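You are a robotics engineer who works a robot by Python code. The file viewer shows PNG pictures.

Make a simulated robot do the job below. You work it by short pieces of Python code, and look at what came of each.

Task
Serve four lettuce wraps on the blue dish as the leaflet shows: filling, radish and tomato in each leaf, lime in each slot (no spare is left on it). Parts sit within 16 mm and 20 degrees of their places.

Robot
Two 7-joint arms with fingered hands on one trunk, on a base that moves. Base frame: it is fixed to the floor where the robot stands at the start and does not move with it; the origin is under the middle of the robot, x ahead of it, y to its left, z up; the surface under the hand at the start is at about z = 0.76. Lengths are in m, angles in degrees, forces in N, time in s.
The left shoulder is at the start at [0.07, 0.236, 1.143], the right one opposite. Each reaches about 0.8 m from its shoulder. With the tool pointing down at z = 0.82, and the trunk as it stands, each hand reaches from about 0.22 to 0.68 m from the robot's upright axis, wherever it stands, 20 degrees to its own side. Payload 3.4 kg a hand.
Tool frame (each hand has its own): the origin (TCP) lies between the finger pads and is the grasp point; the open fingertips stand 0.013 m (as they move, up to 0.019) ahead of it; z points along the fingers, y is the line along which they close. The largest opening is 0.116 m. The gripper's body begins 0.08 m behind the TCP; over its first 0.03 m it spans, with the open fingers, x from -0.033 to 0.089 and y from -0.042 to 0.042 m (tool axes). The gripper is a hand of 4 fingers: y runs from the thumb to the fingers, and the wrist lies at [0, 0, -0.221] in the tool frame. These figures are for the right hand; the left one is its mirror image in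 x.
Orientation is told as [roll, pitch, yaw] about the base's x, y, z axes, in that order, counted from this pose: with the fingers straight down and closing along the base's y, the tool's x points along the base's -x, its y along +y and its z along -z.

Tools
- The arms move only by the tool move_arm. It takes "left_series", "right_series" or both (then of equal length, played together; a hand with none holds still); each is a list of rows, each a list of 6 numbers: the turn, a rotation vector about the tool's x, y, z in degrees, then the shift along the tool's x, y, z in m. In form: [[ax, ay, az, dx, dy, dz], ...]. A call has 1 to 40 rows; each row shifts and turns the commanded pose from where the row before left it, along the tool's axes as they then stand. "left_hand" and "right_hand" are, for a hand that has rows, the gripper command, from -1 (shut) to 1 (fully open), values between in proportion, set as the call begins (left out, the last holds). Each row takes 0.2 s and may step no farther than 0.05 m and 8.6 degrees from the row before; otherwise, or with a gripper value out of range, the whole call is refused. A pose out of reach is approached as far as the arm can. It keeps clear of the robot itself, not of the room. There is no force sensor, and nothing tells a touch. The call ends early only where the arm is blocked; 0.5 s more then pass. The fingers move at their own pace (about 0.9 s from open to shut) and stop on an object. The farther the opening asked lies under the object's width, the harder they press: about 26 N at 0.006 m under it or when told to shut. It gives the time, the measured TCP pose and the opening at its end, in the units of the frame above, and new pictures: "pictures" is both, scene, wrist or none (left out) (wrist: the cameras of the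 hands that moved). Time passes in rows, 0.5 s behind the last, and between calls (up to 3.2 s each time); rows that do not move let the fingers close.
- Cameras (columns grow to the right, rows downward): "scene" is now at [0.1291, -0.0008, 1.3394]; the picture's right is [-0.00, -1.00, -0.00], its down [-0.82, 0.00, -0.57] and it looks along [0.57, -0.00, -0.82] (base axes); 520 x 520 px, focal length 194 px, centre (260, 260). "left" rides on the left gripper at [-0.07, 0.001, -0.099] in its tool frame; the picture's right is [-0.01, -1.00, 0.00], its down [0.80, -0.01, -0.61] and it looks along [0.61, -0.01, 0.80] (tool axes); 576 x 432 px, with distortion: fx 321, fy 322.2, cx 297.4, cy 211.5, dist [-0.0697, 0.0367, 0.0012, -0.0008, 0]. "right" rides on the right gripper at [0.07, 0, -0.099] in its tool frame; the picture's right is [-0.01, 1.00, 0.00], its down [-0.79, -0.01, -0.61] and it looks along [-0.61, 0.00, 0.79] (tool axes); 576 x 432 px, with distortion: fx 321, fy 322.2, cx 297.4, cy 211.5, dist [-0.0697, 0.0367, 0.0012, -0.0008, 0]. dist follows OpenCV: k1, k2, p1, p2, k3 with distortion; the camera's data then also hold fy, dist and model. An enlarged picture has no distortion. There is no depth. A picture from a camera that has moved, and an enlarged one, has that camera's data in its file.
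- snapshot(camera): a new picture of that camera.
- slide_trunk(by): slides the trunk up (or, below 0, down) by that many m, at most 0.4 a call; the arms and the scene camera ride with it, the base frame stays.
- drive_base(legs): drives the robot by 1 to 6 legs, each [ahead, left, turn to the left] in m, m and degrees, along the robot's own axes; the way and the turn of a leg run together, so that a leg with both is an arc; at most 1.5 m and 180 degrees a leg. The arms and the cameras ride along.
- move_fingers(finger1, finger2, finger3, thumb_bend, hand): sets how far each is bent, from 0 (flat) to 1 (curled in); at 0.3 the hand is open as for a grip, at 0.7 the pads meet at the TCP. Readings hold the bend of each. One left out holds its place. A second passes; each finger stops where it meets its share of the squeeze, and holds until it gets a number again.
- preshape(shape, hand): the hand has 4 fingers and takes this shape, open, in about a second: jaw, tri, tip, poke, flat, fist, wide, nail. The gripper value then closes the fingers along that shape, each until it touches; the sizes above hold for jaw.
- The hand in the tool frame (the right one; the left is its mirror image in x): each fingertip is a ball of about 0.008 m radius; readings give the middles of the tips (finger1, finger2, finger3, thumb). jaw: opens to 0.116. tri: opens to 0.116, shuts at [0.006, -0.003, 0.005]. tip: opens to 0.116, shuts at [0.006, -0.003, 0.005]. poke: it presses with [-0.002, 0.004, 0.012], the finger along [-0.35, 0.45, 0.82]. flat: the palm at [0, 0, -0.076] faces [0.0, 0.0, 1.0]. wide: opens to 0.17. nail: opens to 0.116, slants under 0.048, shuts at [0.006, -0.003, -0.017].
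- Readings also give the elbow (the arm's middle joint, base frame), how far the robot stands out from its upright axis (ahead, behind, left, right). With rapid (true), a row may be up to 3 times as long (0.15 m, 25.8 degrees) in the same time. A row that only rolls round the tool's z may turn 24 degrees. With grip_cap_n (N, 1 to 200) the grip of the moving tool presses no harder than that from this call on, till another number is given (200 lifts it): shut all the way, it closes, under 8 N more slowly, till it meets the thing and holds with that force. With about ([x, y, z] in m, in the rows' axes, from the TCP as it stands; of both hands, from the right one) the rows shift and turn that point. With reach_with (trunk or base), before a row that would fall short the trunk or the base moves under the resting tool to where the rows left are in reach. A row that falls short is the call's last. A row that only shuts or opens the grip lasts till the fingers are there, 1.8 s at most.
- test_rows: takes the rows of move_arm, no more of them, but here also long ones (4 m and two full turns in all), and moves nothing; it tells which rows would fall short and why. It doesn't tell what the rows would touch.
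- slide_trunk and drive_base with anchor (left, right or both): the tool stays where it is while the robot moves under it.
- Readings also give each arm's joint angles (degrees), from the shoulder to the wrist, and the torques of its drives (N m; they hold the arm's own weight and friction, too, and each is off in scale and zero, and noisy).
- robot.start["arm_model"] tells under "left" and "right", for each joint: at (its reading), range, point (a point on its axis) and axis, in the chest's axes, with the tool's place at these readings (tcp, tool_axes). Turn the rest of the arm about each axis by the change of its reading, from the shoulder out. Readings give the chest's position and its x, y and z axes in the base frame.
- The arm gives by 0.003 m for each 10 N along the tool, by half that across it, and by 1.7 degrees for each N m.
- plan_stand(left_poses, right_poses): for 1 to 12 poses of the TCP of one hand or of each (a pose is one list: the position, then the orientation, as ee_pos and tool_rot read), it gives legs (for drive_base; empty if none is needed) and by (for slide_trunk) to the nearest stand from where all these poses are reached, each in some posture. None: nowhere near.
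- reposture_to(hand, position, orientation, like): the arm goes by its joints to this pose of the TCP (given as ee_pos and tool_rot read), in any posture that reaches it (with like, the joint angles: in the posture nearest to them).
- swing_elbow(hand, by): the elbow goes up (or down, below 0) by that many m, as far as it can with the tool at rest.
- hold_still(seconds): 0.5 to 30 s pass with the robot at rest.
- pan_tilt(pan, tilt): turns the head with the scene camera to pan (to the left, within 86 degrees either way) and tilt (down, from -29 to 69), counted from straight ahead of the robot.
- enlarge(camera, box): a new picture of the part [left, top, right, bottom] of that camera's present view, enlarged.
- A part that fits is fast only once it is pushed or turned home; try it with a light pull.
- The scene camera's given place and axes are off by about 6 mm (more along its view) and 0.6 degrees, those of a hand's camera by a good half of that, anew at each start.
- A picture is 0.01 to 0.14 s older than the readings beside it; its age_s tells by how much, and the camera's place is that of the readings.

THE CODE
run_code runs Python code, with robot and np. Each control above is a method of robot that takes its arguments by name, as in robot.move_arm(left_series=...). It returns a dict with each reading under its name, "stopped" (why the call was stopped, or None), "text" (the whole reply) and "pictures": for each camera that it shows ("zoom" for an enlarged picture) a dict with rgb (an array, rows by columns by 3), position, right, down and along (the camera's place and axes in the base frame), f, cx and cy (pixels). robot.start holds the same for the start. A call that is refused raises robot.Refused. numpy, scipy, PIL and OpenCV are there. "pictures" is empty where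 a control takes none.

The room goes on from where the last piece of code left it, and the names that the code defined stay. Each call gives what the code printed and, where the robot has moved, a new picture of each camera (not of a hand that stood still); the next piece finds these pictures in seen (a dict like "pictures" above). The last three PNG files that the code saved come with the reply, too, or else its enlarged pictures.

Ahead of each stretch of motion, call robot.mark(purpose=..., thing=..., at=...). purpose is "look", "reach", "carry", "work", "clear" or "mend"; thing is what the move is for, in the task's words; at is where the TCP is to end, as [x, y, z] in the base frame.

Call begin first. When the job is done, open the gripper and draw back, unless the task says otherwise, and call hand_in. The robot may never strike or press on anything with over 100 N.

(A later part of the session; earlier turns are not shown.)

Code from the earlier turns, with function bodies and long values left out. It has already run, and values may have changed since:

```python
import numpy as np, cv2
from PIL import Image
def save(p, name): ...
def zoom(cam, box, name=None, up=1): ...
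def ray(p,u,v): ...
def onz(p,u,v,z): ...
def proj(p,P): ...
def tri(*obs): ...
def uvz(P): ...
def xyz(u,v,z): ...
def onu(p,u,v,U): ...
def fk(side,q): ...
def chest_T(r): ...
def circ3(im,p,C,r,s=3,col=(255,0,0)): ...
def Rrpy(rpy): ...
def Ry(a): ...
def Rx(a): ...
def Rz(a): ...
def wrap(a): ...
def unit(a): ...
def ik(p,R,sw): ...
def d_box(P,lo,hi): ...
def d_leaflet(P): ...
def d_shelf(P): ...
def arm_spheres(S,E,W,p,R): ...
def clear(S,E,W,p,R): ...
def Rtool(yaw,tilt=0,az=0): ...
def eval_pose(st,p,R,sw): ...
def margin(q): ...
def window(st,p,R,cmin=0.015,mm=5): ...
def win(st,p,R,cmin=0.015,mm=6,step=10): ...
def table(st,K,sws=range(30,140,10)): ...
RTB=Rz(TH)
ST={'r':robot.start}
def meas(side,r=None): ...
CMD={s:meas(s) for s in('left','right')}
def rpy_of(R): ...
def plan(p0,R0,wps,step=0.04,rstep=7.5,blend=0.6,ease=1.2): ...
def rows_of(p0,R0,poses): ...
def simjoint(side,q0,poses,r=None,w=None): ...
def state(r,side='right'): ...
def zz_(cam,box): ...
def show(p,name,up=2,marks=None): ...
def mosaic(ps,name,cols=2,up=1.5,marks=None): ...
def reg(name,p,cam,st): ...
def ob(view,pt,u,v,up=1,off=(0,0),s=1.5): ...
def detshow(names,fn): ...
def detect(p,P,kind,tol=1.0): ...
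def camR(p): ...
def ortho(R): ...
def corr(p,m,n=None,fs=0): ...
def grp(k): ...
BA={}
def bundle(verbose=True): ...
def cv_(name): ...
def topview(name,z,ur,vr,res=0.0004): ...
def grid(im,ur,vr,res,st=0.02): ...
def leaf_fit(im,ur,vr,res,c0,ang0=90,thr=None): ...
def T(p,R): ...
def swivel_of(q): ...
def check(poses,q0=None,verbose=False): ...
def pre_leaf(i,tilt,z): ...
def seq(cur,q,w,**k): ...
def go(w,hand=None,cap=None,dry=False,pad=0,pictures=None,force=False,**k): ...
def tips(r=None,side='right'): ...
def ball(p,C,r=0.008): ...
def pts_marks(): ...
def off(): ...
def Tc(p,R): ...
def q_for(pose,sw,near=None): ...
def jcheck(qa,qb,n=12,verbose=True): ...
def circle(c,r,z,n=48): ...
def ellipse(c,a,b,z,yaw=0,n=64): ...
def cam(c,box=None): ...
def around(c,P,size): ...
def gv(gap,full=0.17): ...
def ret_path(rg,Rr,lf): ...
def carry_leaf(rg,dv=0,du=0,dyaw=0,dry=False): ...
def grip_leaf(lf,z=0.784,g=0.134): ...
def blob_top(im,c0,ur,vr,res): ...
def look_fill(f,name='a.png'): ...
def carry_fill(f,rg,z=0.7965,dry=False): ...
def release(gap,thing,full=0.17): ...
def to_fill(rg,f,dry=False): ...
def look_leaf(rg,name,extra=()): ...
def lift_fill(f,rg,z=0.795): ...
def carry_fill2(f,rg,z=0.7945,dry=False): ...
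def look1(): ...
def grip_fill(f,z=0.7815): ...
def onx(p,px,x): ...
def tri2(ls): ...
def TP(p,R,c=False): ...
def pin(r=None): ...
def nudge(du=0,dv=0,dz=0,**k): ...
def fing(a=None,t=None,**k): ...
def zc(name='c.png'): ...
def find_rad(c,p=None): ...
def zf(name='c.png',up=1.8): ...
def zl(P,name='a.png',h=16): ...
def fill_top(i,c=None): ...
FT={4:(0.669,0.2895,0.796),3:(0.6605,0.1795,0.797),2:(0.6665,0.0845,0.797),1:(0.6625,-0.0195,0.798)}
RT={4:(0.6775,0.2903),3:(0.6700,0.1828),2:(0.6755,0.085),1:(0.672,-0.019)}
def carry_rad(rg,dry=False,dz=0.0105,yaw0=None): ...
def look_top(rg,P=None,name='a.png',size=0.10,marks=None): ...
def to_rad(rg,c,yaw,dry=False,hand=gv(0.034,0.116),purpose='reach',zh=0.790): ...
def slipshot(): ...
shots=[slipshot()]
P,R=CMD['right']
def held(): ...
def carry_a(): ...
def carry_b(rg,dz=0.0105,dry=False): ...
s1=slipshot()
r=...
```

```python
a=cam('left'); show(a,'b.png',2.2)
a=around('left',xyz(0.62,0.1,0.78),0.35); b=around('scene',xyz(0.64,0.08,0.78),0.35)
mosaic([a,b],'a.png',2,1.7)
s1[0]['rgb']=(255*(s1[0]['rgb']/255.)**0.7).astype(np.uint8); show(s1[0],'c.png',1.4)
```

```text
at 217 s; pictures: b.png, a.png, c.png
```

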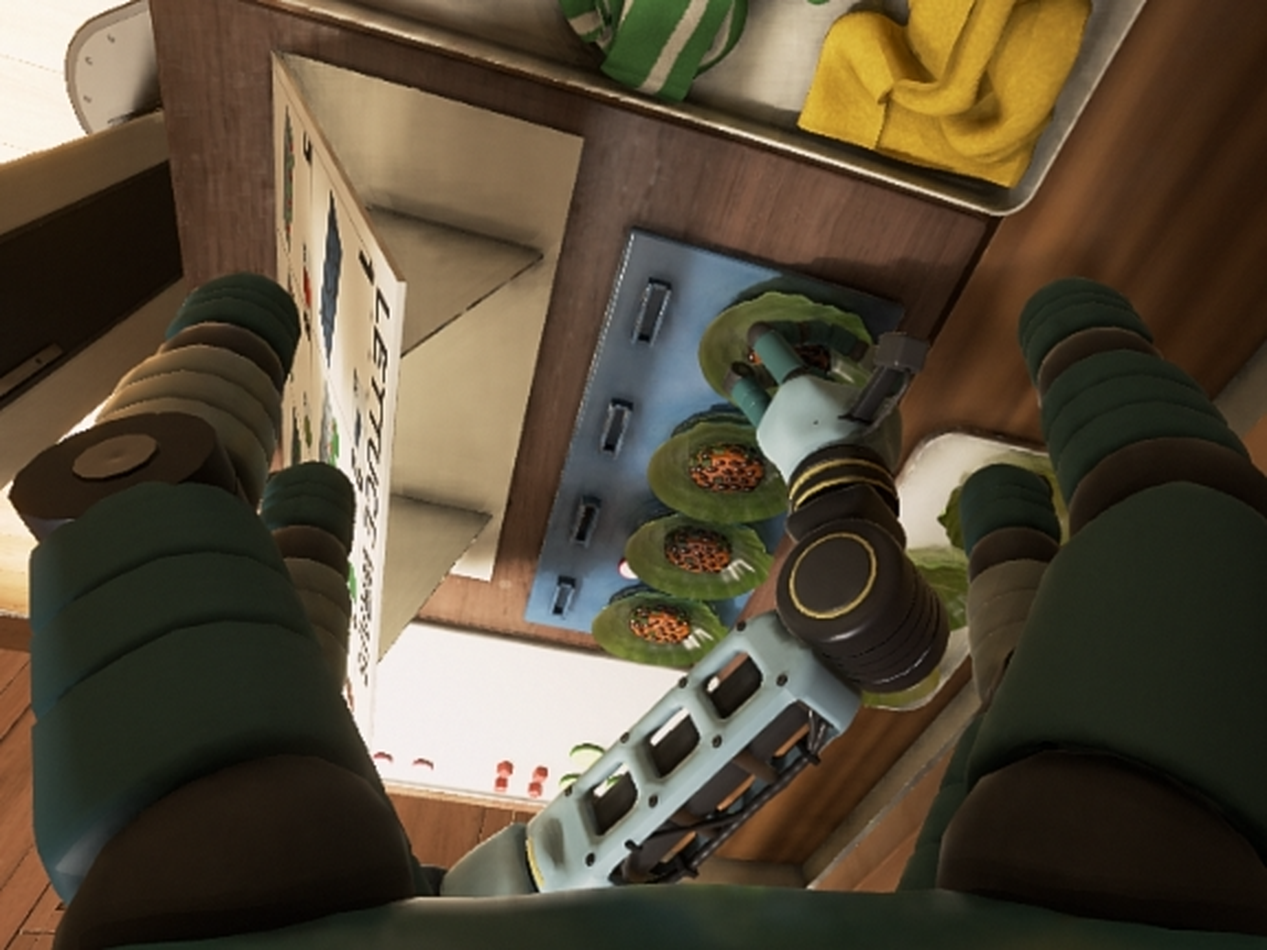

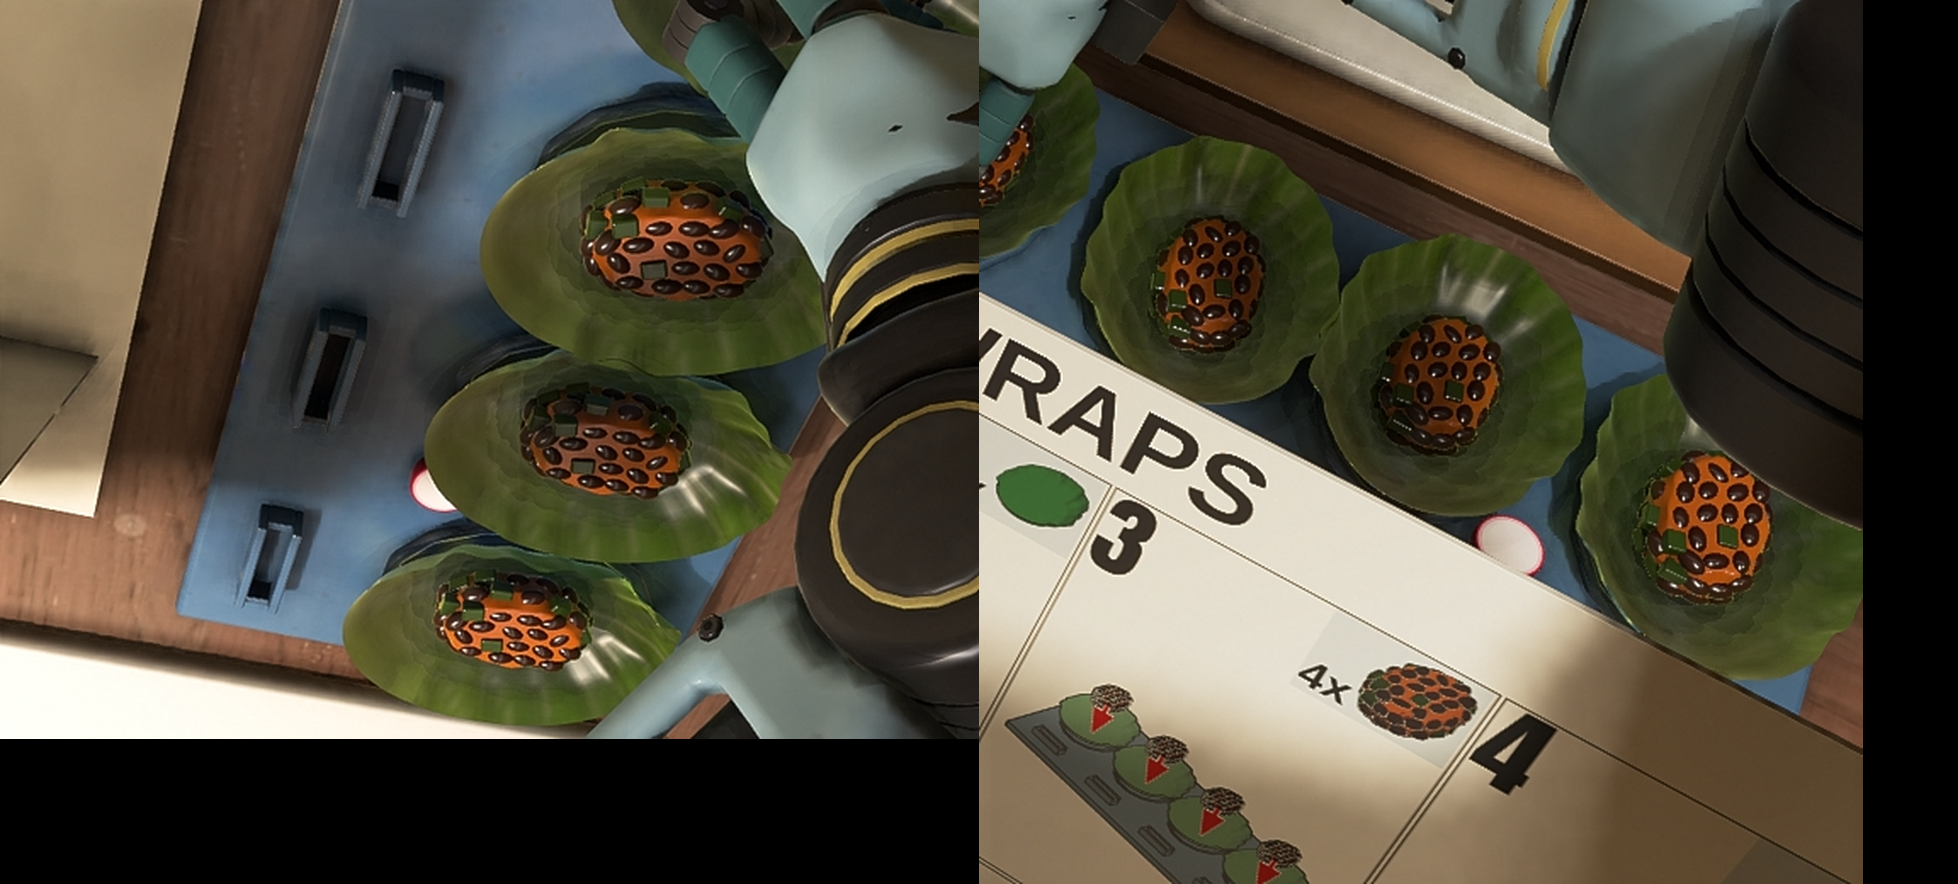

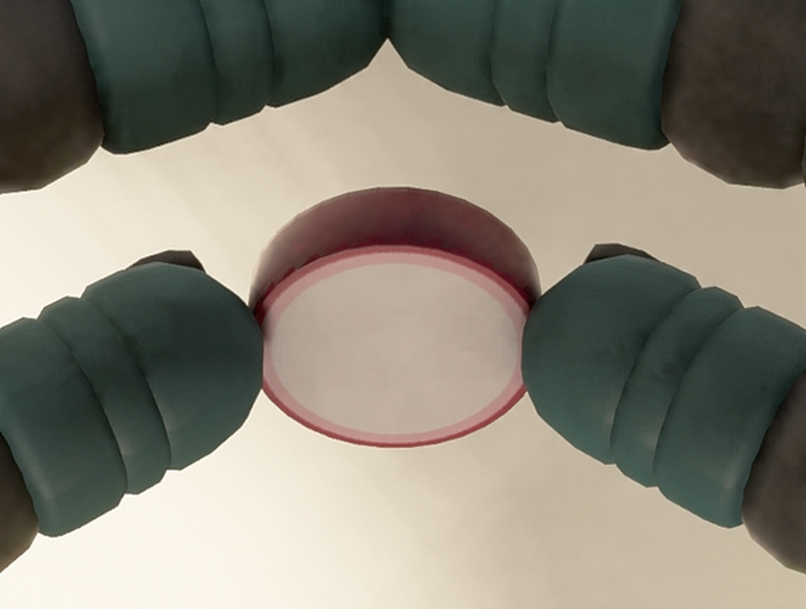

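```python
c=(0.605,0.04)
a=around('left',xyz(*c,0.778),0.14); b=around('scene',xyz(*c,0.778),0.14)
ur=(0.53,0.68); vr=(-0.04,0.12); res=0.0002
ims=[grid(topview(q,0.778,ur,vr,res),ur,vr,res,0.01) for q in (a,b)]
Image.fromarray(np.hstack(ims)).save('a.png')
ims=[grid(topview(q,0.800,ur,vr,res),ur,vr,res,0.01) for q in (a,b)]
Image.fromarray(np.hstack(ims)).save('b.png')
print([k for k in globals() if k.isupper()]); print(list(BA.keys())); print(list(BA['P'].keys())[:80])
```

```text
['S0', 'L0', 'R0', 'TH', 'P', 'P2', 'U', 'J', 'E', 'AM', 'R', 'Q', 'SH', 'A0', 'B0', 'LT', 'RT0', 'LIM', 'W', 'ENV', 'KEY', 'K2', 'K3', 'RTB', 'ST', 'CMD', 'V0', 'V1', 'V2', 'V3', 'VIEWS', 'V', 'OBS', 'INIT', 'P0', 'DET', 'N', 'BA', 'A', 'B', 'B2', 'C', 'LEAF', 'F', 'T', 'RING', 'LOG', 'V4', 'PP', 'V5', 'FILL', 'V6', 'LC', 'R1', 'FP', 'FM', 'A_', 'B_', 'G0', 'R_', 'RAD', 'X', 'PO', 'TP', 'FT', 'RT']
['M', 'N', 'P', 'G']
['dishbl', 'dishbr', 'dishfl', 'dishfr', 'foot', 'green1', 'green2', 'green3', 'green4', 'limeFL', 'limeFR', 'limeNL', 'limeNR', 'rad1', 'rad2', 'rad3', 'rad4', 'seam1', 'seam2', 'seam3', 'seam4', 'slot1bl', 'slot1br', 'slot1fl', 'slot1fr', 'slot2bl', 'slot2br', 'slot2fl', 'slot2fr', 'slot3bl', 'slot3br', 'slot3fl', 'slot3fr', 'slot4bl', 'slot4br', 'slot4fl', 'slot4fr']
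at 217 s; pictures: a.png, b.png
```

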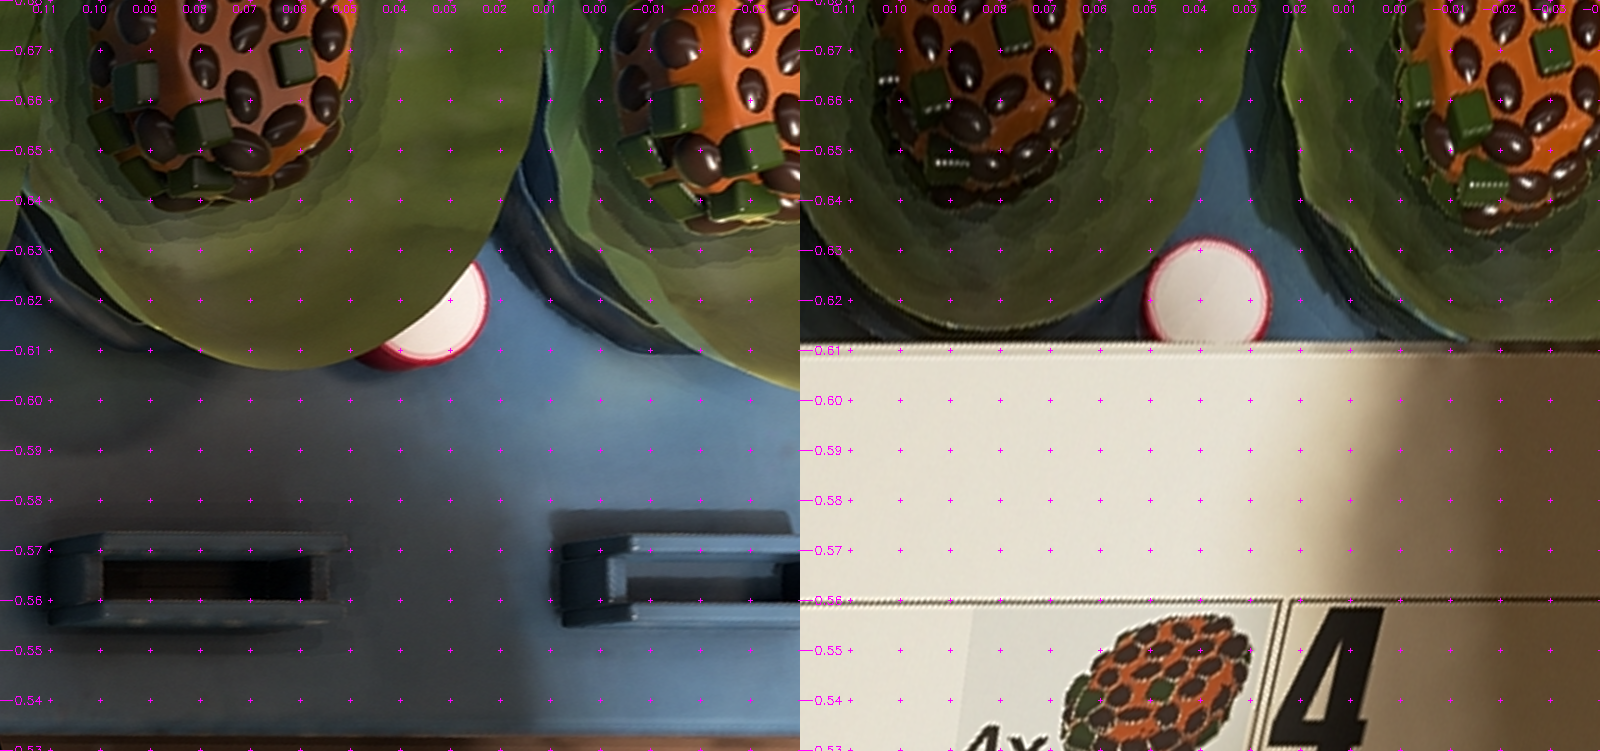

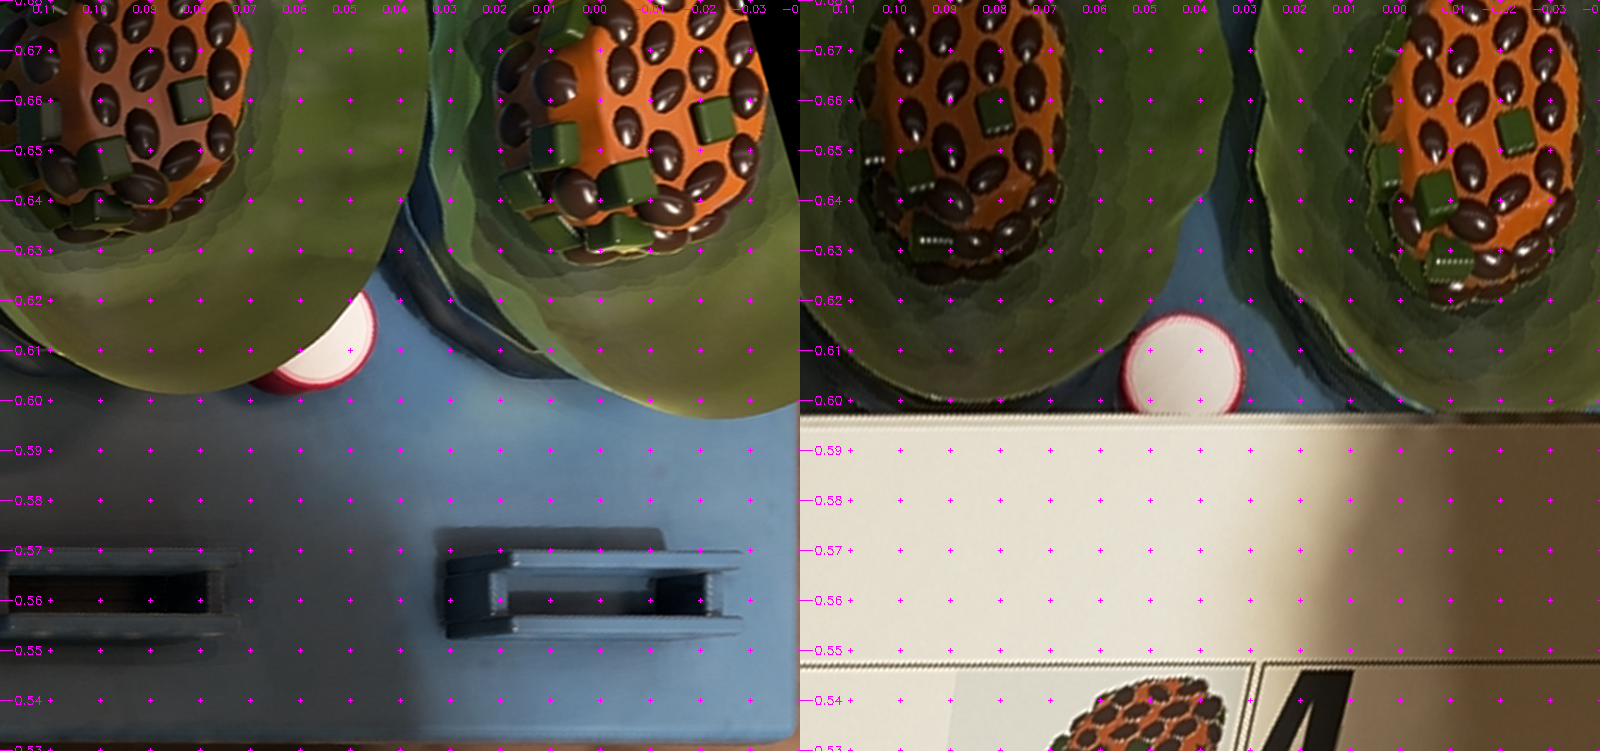

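```python
p=pin(); R0=RTB.T@CMD['right'][1]
w=[(*TP((p[0]-0.002,p[1]-0.002,0.826),R0),0.016),TP((0.645,p[1]-0.07,0.838),Rtool(-90,8,60))]
PO=np.array([0.019,-0.038,0.005]); Rd=Rtool(-90,15,0)
w+=[TP((0.612,0.07,0.816),Rd),(*TP((0.616,0.036,0.808),Rd),0.02)]
robot.mark(purpose='mend',thing='radish slice',at=list(TP((0.62,0.036,0.786),Rd)[0]))
r=go(w,blend=0.45)
r=robot.move_fingers(thumb_bend=0.5,hand='right'); state(r)
print(pin(),r['right_fingertips'],r['right_bend'],[uvz(t) for t in tips()])
p=cam('right'); show(p,'c.png',2,[ball(p,t) for t in tips()]+[ellipse((0.620,0.036),0.0125,0.0125,0.778)])
look_top(2,xyz(0.62,0.036,0.79),size=0.14);
```

```text
rows 11 min leaflet 68 mm (row 0), shelf 12 mm (row 1), joint margin 36; end swivel 106 [  70.   76. -105.  106.   57.  -54.   78.]
t 220.2 stopped None | tcp uvz [0.6504 0.0161 0.8212] rpy [14.9, 0.0, -83.0] gap 0.0001 q [70.2, 75.7, -105.7, 106.2, 56.2, -54.0, 78.6] elbow [ 0.4755 -0.2107  1.2024] chest [0.0602, 0.1288, 1.2414]
   cmd-meas mm [1.  0.9 1.5] deg [ 0.01 -0.1  -0.  ]
   swivel 107
t 221.6 stopped None | tcp uvz [0.6509 0.0164 0.8215] rpy [14.9, 0.0, -83.0] gap 0.0027 q [70.2, 75.6, -105.7, 106.1, 56.3, -54.1, 78.6] elbow [ 0.4755 -0.2107  1.2024] chest [0.0602, 0.1287, 1.2414]
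   cmd-meas mm [0.5 0.6 1.2] deg [ 0.01 -0.1  -0.  ]
[0.6155 0.0354 0.8069] [[0.0189, 0.0038, -0.0187], [-0.0191, 0.0072, -0.0185], [-0.0188, -0.0075, -0.0183], [0.0183, -0.0131, -0.0112]] [0.78, 0.76, 0.75, 0.51] [array([0.6498, 0.0353, 0.8405]), array([ 0.6532, -0.0027,  0.8412]), array([ 0.639 , -0.0024,  0.8373]), array([0.6354, 0.0347, 0.829 ])]
at 222 s; pictures: scene, right, c.png, a.png
```

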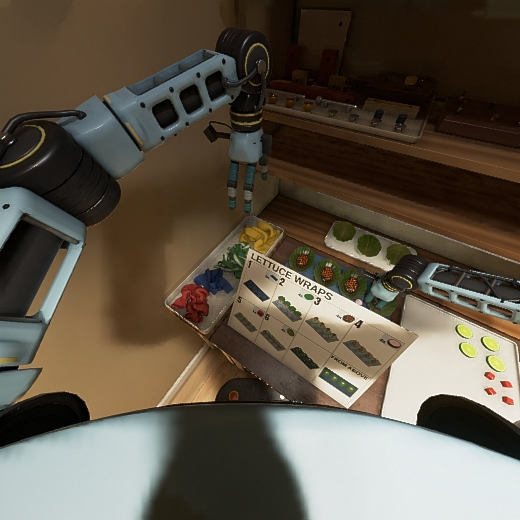

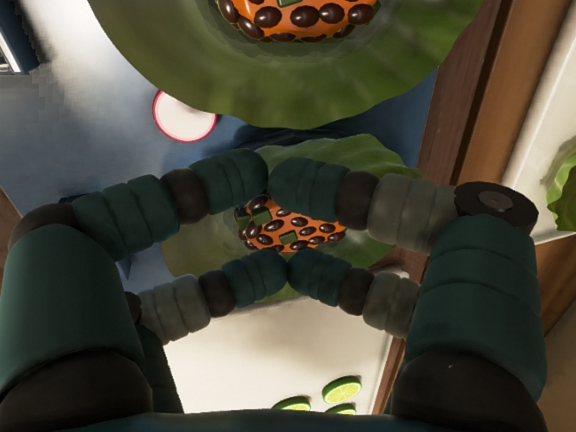

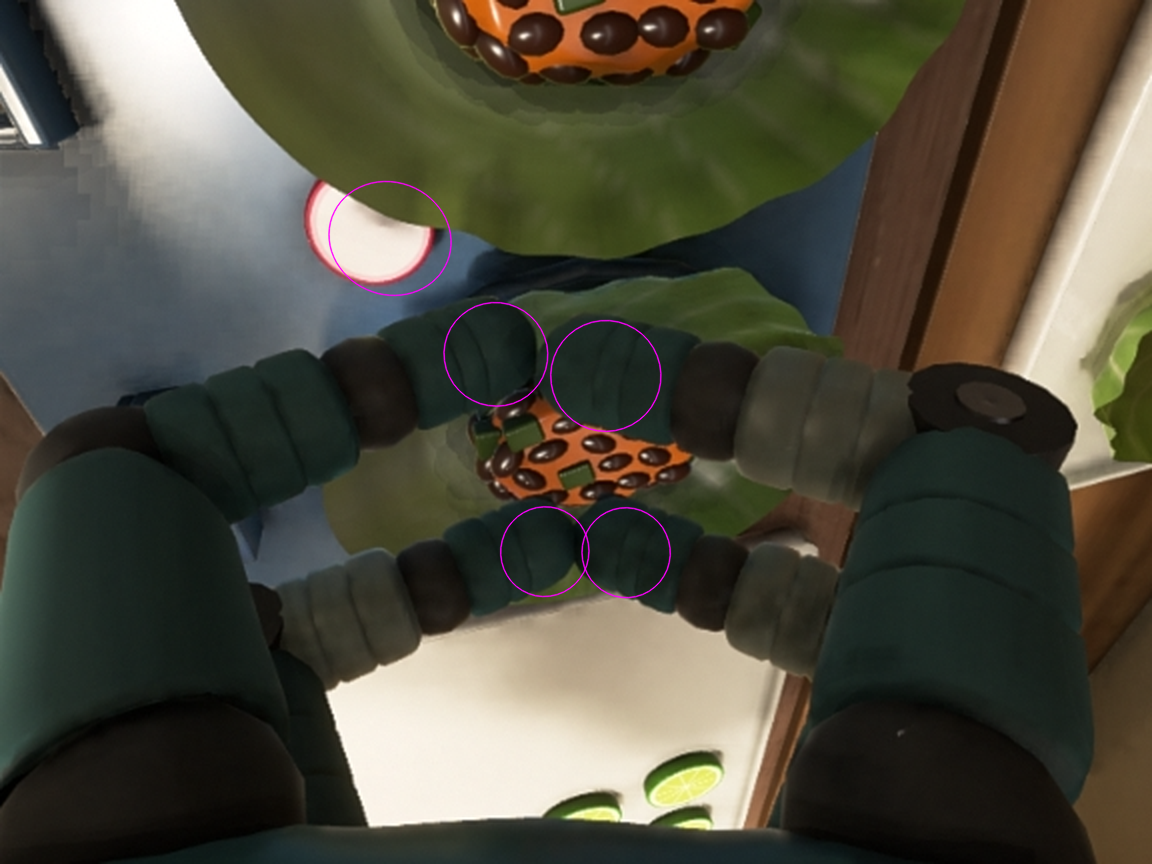

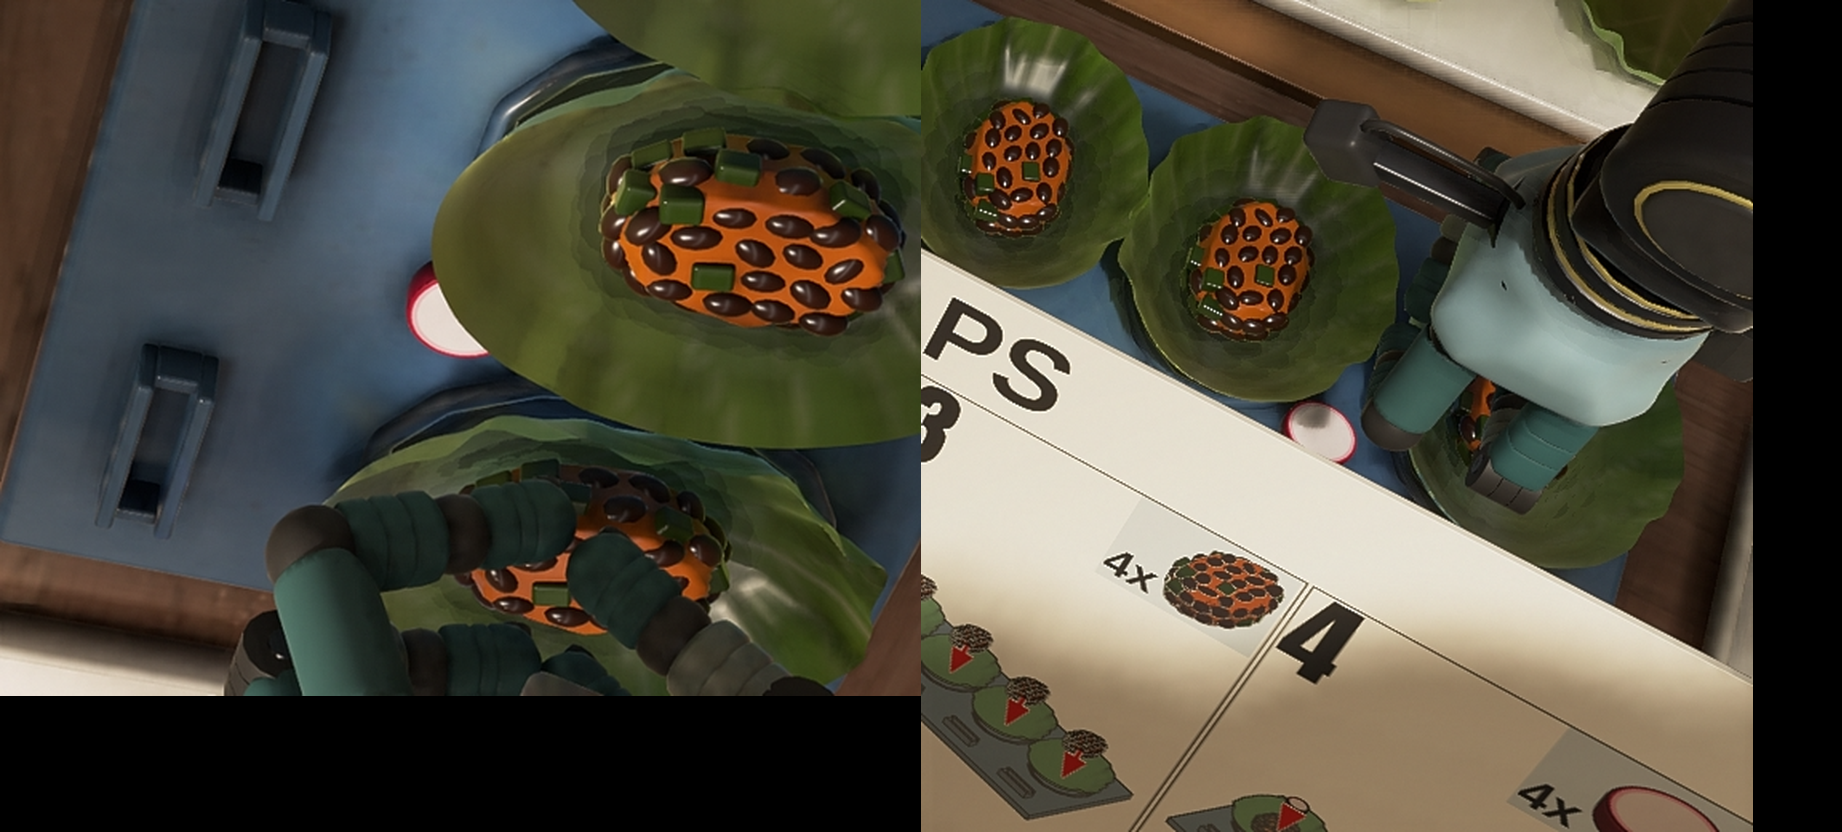

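```python
r=go([TP((0.6175,0.0365,0.803),Rd,True)],cap=12,ease=0.5)
r=robot.move_fingers(thumb_bend=0.5,hand='right'); state(r)
print(pin(),r['right_fingertips'],r['right_bend'],[uvz(t) for t in tips()])
p=cam('right'); show(p,'c.png',2,[ball(p,t) for t in tips()]+[ellipse((0.618,0.037),0.0125,0.0125,0.778)])
look_top(2,xyz(0.62,0.036,0.79),size=0.14);
```

```text
rows 1 min leaflet 85 mm (row 0), shelf 70 mm (row 0), joint margin 40; end swivel 107 [  70.   75. -106.  104.   57.  -54.   78.]
t 222.5 stopped None | tcp uvz [0.6511 0.0201 0.8173] rpy [14.9, 0.0, -83.0] gap 0.0151 q [69.9, 74.8, -105.7, 105.3, 56.3, -53.8, 78.8] elbow [ 0.4739 -0.207   1.2037] chest [0.0602, 0.1287, 1.2414]
   cmd-meas mm [ 2.3 -2.   1.5] deg [ 0.01 -0.1  -0.  ]
   swivel 107
t 223.4 stopped None | tcp uvz [0.6512 0.0199 0.8173] rpy [14.9, 0.0, -83.0] gap 0.0313 q [69.9, 74.8, -105.7, 105.3, 56.3, -53.8, 78.8] elbow [ 0.4739 -0.207   1.2037] chest [0.0602, 0.1287, 1.2414]
   cmd-meas mm [ 2.2 -1.8  1.5] deg [ 0.01 -0.1  -0.  ]
[0.6157 0.0389 0.8027] [[0.0187, 0.003, -0.0173], [-0.0191, 0.0072, -0.0185], [-0.0188, -0.0075, -0.0183], [0.0189, -0.0372, 0.0049]] [0.78, 0.76, 0.75, 0.51] [array([0.6496, 0.0386, 0.8348]), array([0.6534, 0.0008, 0.837 ]), array([0.6392, 0.0011, 0.8331]), array([0.6165, 0.0388, 0.803 ])]
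at 223 s; pictures: scene, right, c.png, a.png
```

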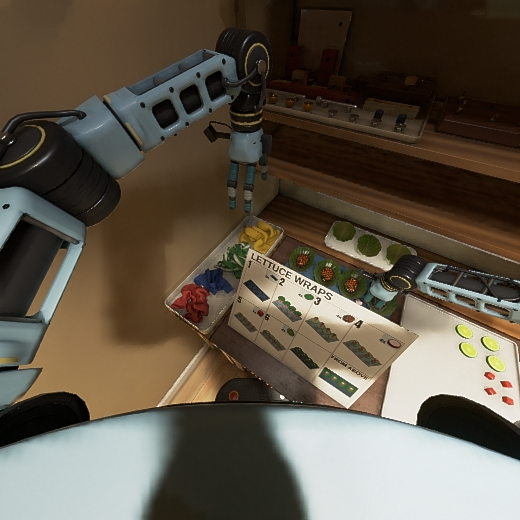

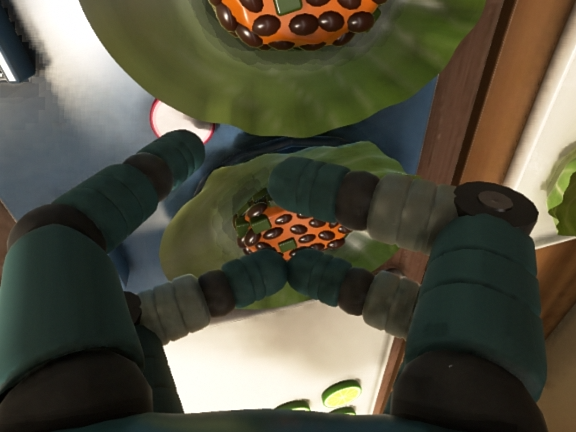

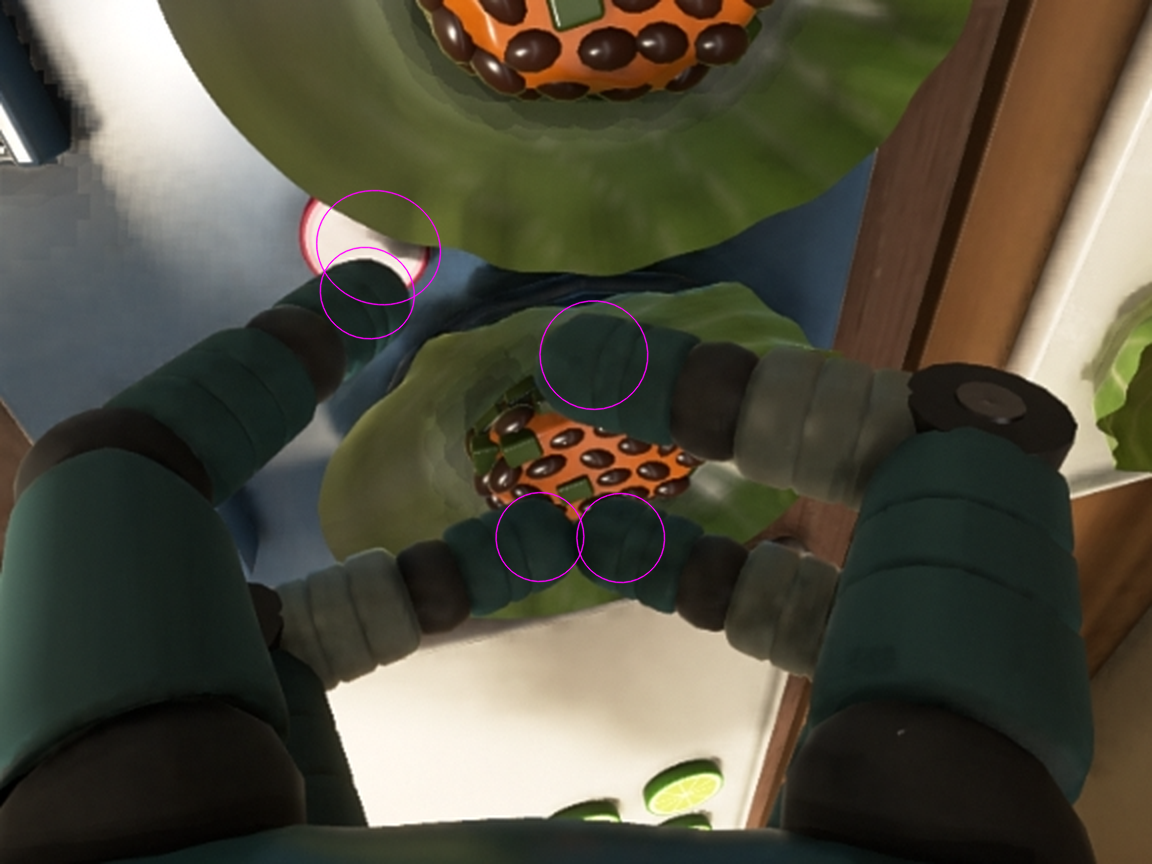

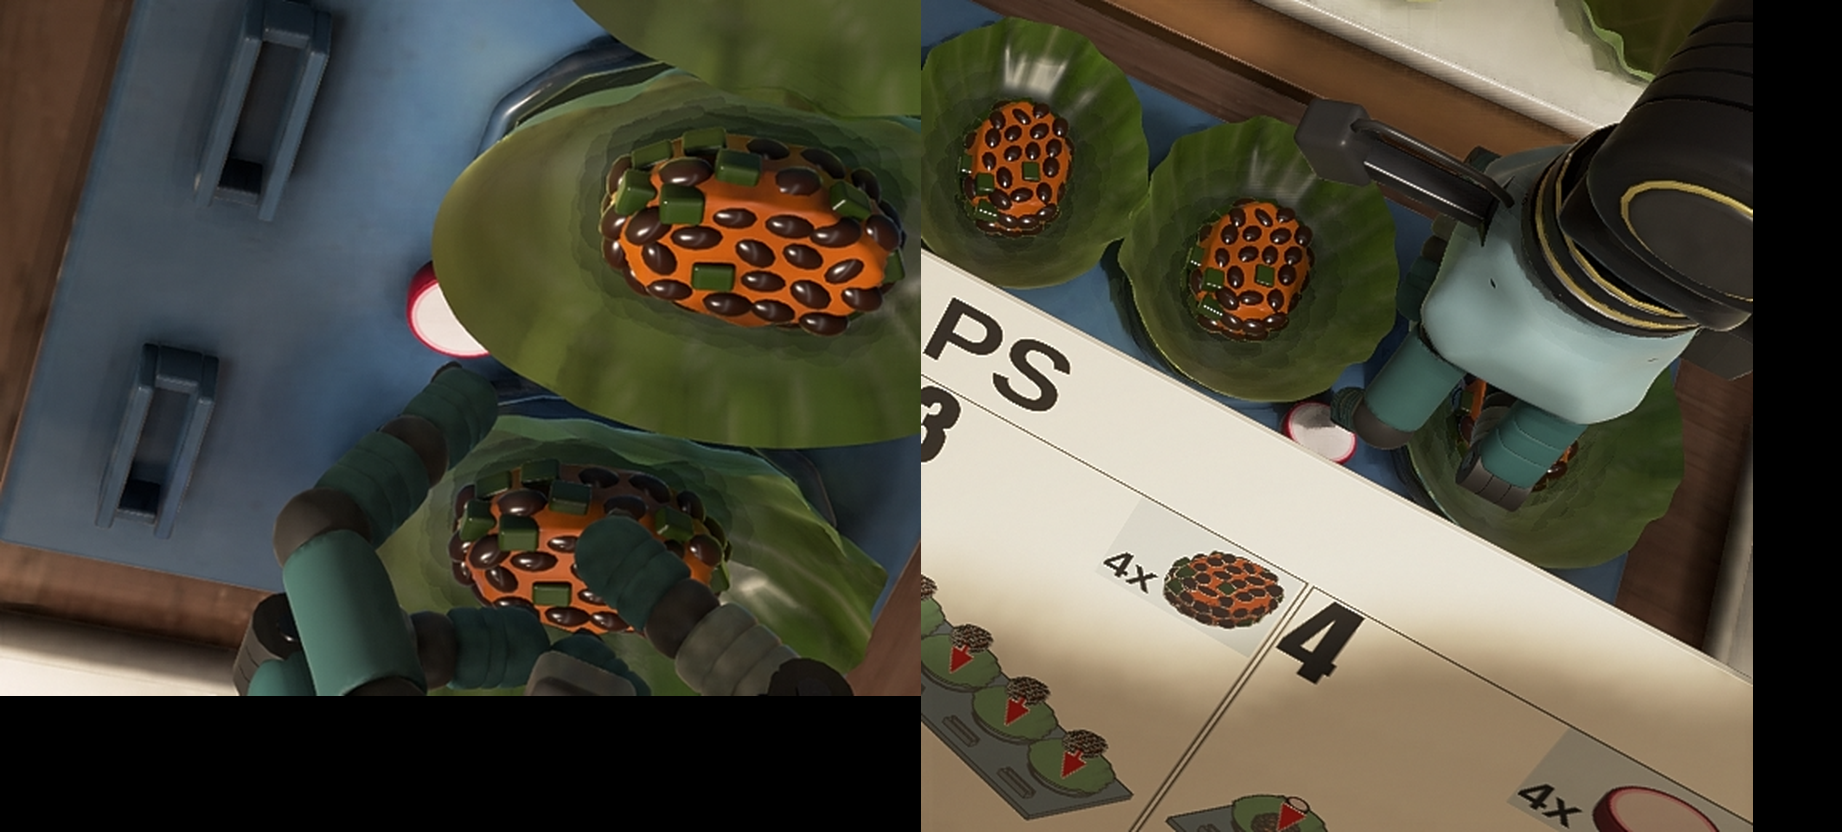

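```python
Rd=Rtool(-90,11,0)
w=[(*TP((0.616,0.0355,0.7835),Rd,True),0.007),(*TP((0.592,0.034,0.7835),Rd,True),0.007)]
r=go(w,blend=0.15)
print(pin(),r['right_fingertips'],r['right_bend'],r['right_joint torques'],[uvz(t) for t in tips()])
p=cam('right'); show(p,'c.png',2,[ball(p,t) for t in tips()])
look_top(2,xyz(0.60,0.036,0.79),size=0.14);
```

```text
rows 8 min leaflet 74 mm (row 7), shelf 65 mm (row 2), joint margin 40; end swivel 109 [  68.   74. -107.  104.   60.  -52.   77.]
t 225.6 stopped None | tcp uvz [0.6302 0.0135 0.7967] rpy [11.0, -0.1, -83.2] gap 0.032 q [67.2, 74.1, -106.0, 104.2, 59.0, -52.3, 77.4] elbow [ 0.4723 -0.2032  1.1971] chest [0.06, 0.1287, 1.2414]
   cmd-meas mm [ 0.3 -0.3  0.5] deg [0.1  0.01 0.2 ]
   swivel 108
[0.594  0.0326 0.7845] [[0.0187, 0.003, -0.0173], [-0.0191, 0.0072, -0.0185], [-0.0188, -0.0075, -0.0183], [0.0195, -0.0379, 0.0059]] [0.78, 0.76, 0.75, 0.5] [5.15, 3.17, 4.21, 0.47, -0.05, 0.04, -0.16] [array([0.63  , 0.0322, 0.8142]), array([ 0.6337, -0.0056,  0.8163]), array([ 0.6193, -0.0052,  0.8133]), array([0.5942, 0.0331, 0.7836])]
at 226 s; pictures: scene, right, c.png, a.png
```

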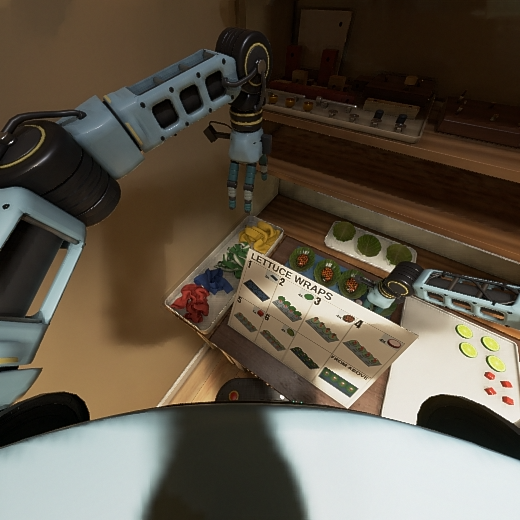

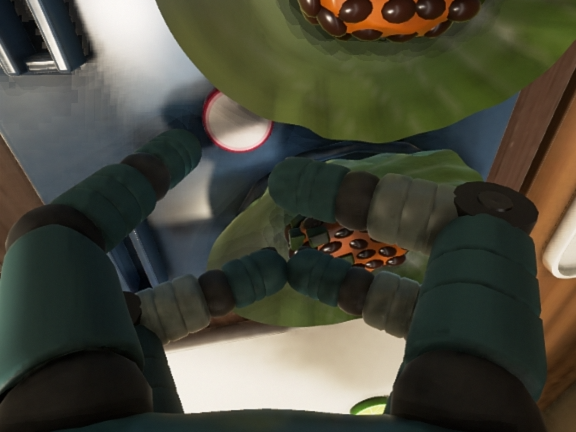

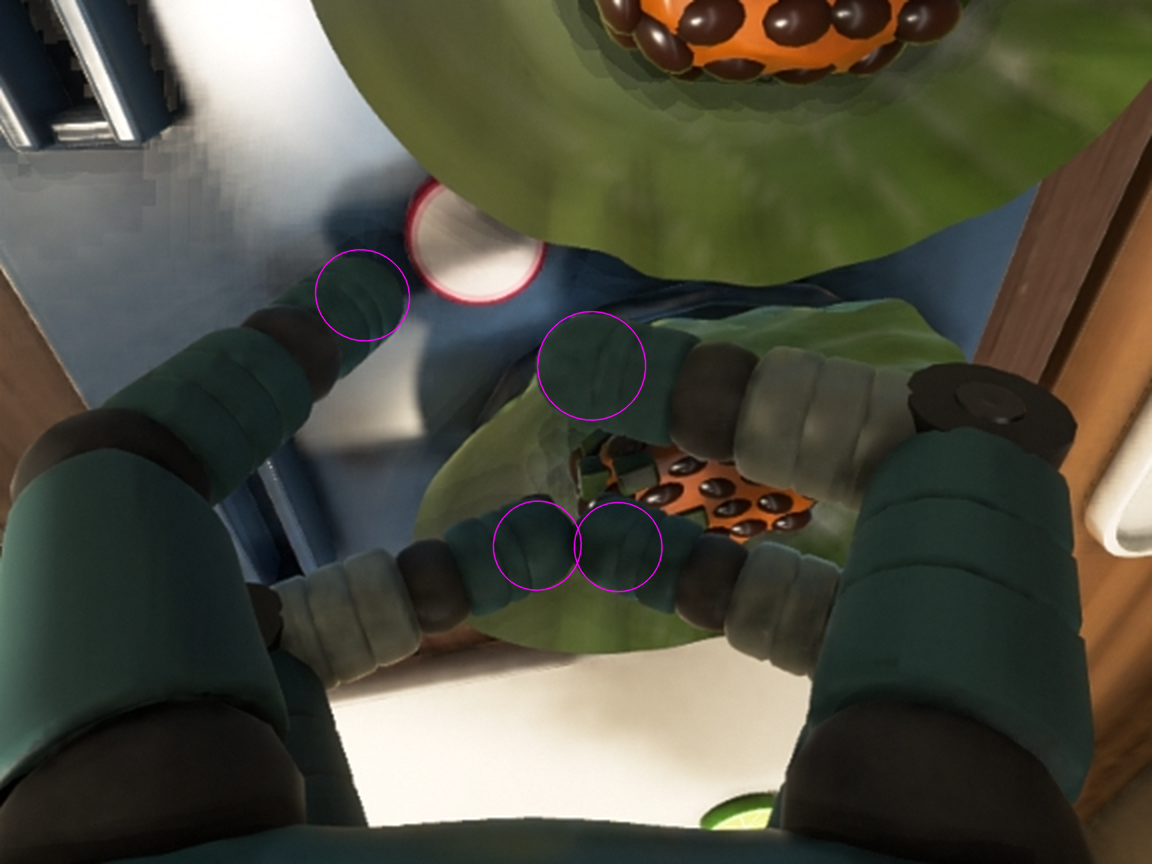

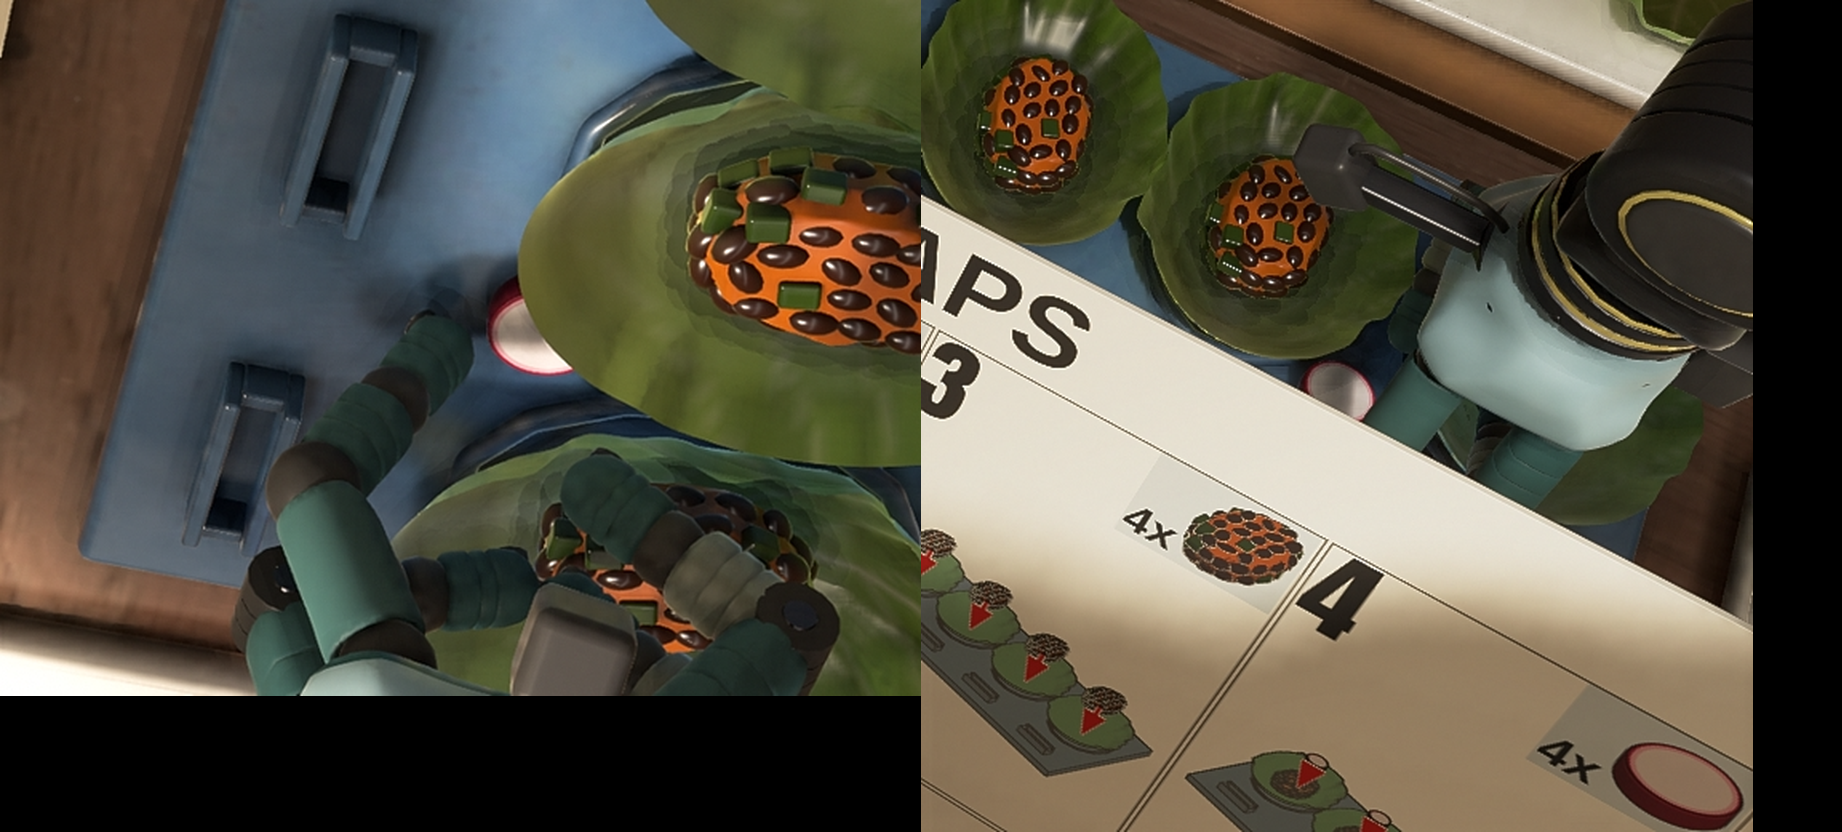

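```python
PO=np.array([0.0193,-0.0378,0.0054]); Rd=Rtool(-90,24,0)
w=[(*TP((0.600,0.035,0.790),Rtool(-90,16,0),True),0.012),(*TP((0.625,0.0358,0.7885),Rd,True),0.012),(*TP((0.6375,0.0358,0.7875),Rd,True),0.007),(*TP((0.6375,0.036,0.7812),Rd,True),0.005)]
r=go(w,blend=0.2)
print(pin(),r['right_fingertips'],r['right_bend'],r['right_joint torques'],[uvz(t) for t in tips()])
p=cam('right'); show(p,'c.png',2,[ball(p,t) for t in tips()])
look_top(2,xyz(0.61,0.036,0.79),size=0.14);
```

```text
rows 9 min leaflet 59 mm (row 4), shelf 87 mm (row 0), joint margin 36; end swivel 109 [  66.   73. -106.  104.   41.  -50.   90.]
t 227.9 stopped None | tcp uvz [0.6699 0.0187 0.8028] rpy [24.0, 0.1, -82.9] gap 0.0319 q [68.5, 73.2, -109.2, 104.8, 40.4, -50.2, 91.1] elbow [ 0.4784 -0.1996  1.1937] chest [0.0604, 0.1285, 1.2401]
   cmd-meas mm [ 0.3 -2.3 -0.8] deg [-0.1  -0.01 -0.1 ]
   swivel 109
[0.6375 0.038  0.7825] [[0.0187, 0.003, -0.0173], [-0.0191, 0.0072, -0.0185], [-0.0188, -0.0075, -0.0183], [0.0191, -0.0369, 0.0049]] [0.78, 0.76, 0.75, 0.5] [5.54, 2.23, 4.09, 0.22, -0.21, 0.06, -0.01] [array([0.6655, 0.0374, 0.8199]), array([ 0.669 , -0.0004,  0.8226]), array([ 0.6556, -0.0001,  0.8164]), array([0.6381, 0.0378, 0.7833])]
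at 228 s; pictures: scene, right, c.png, a.png
```

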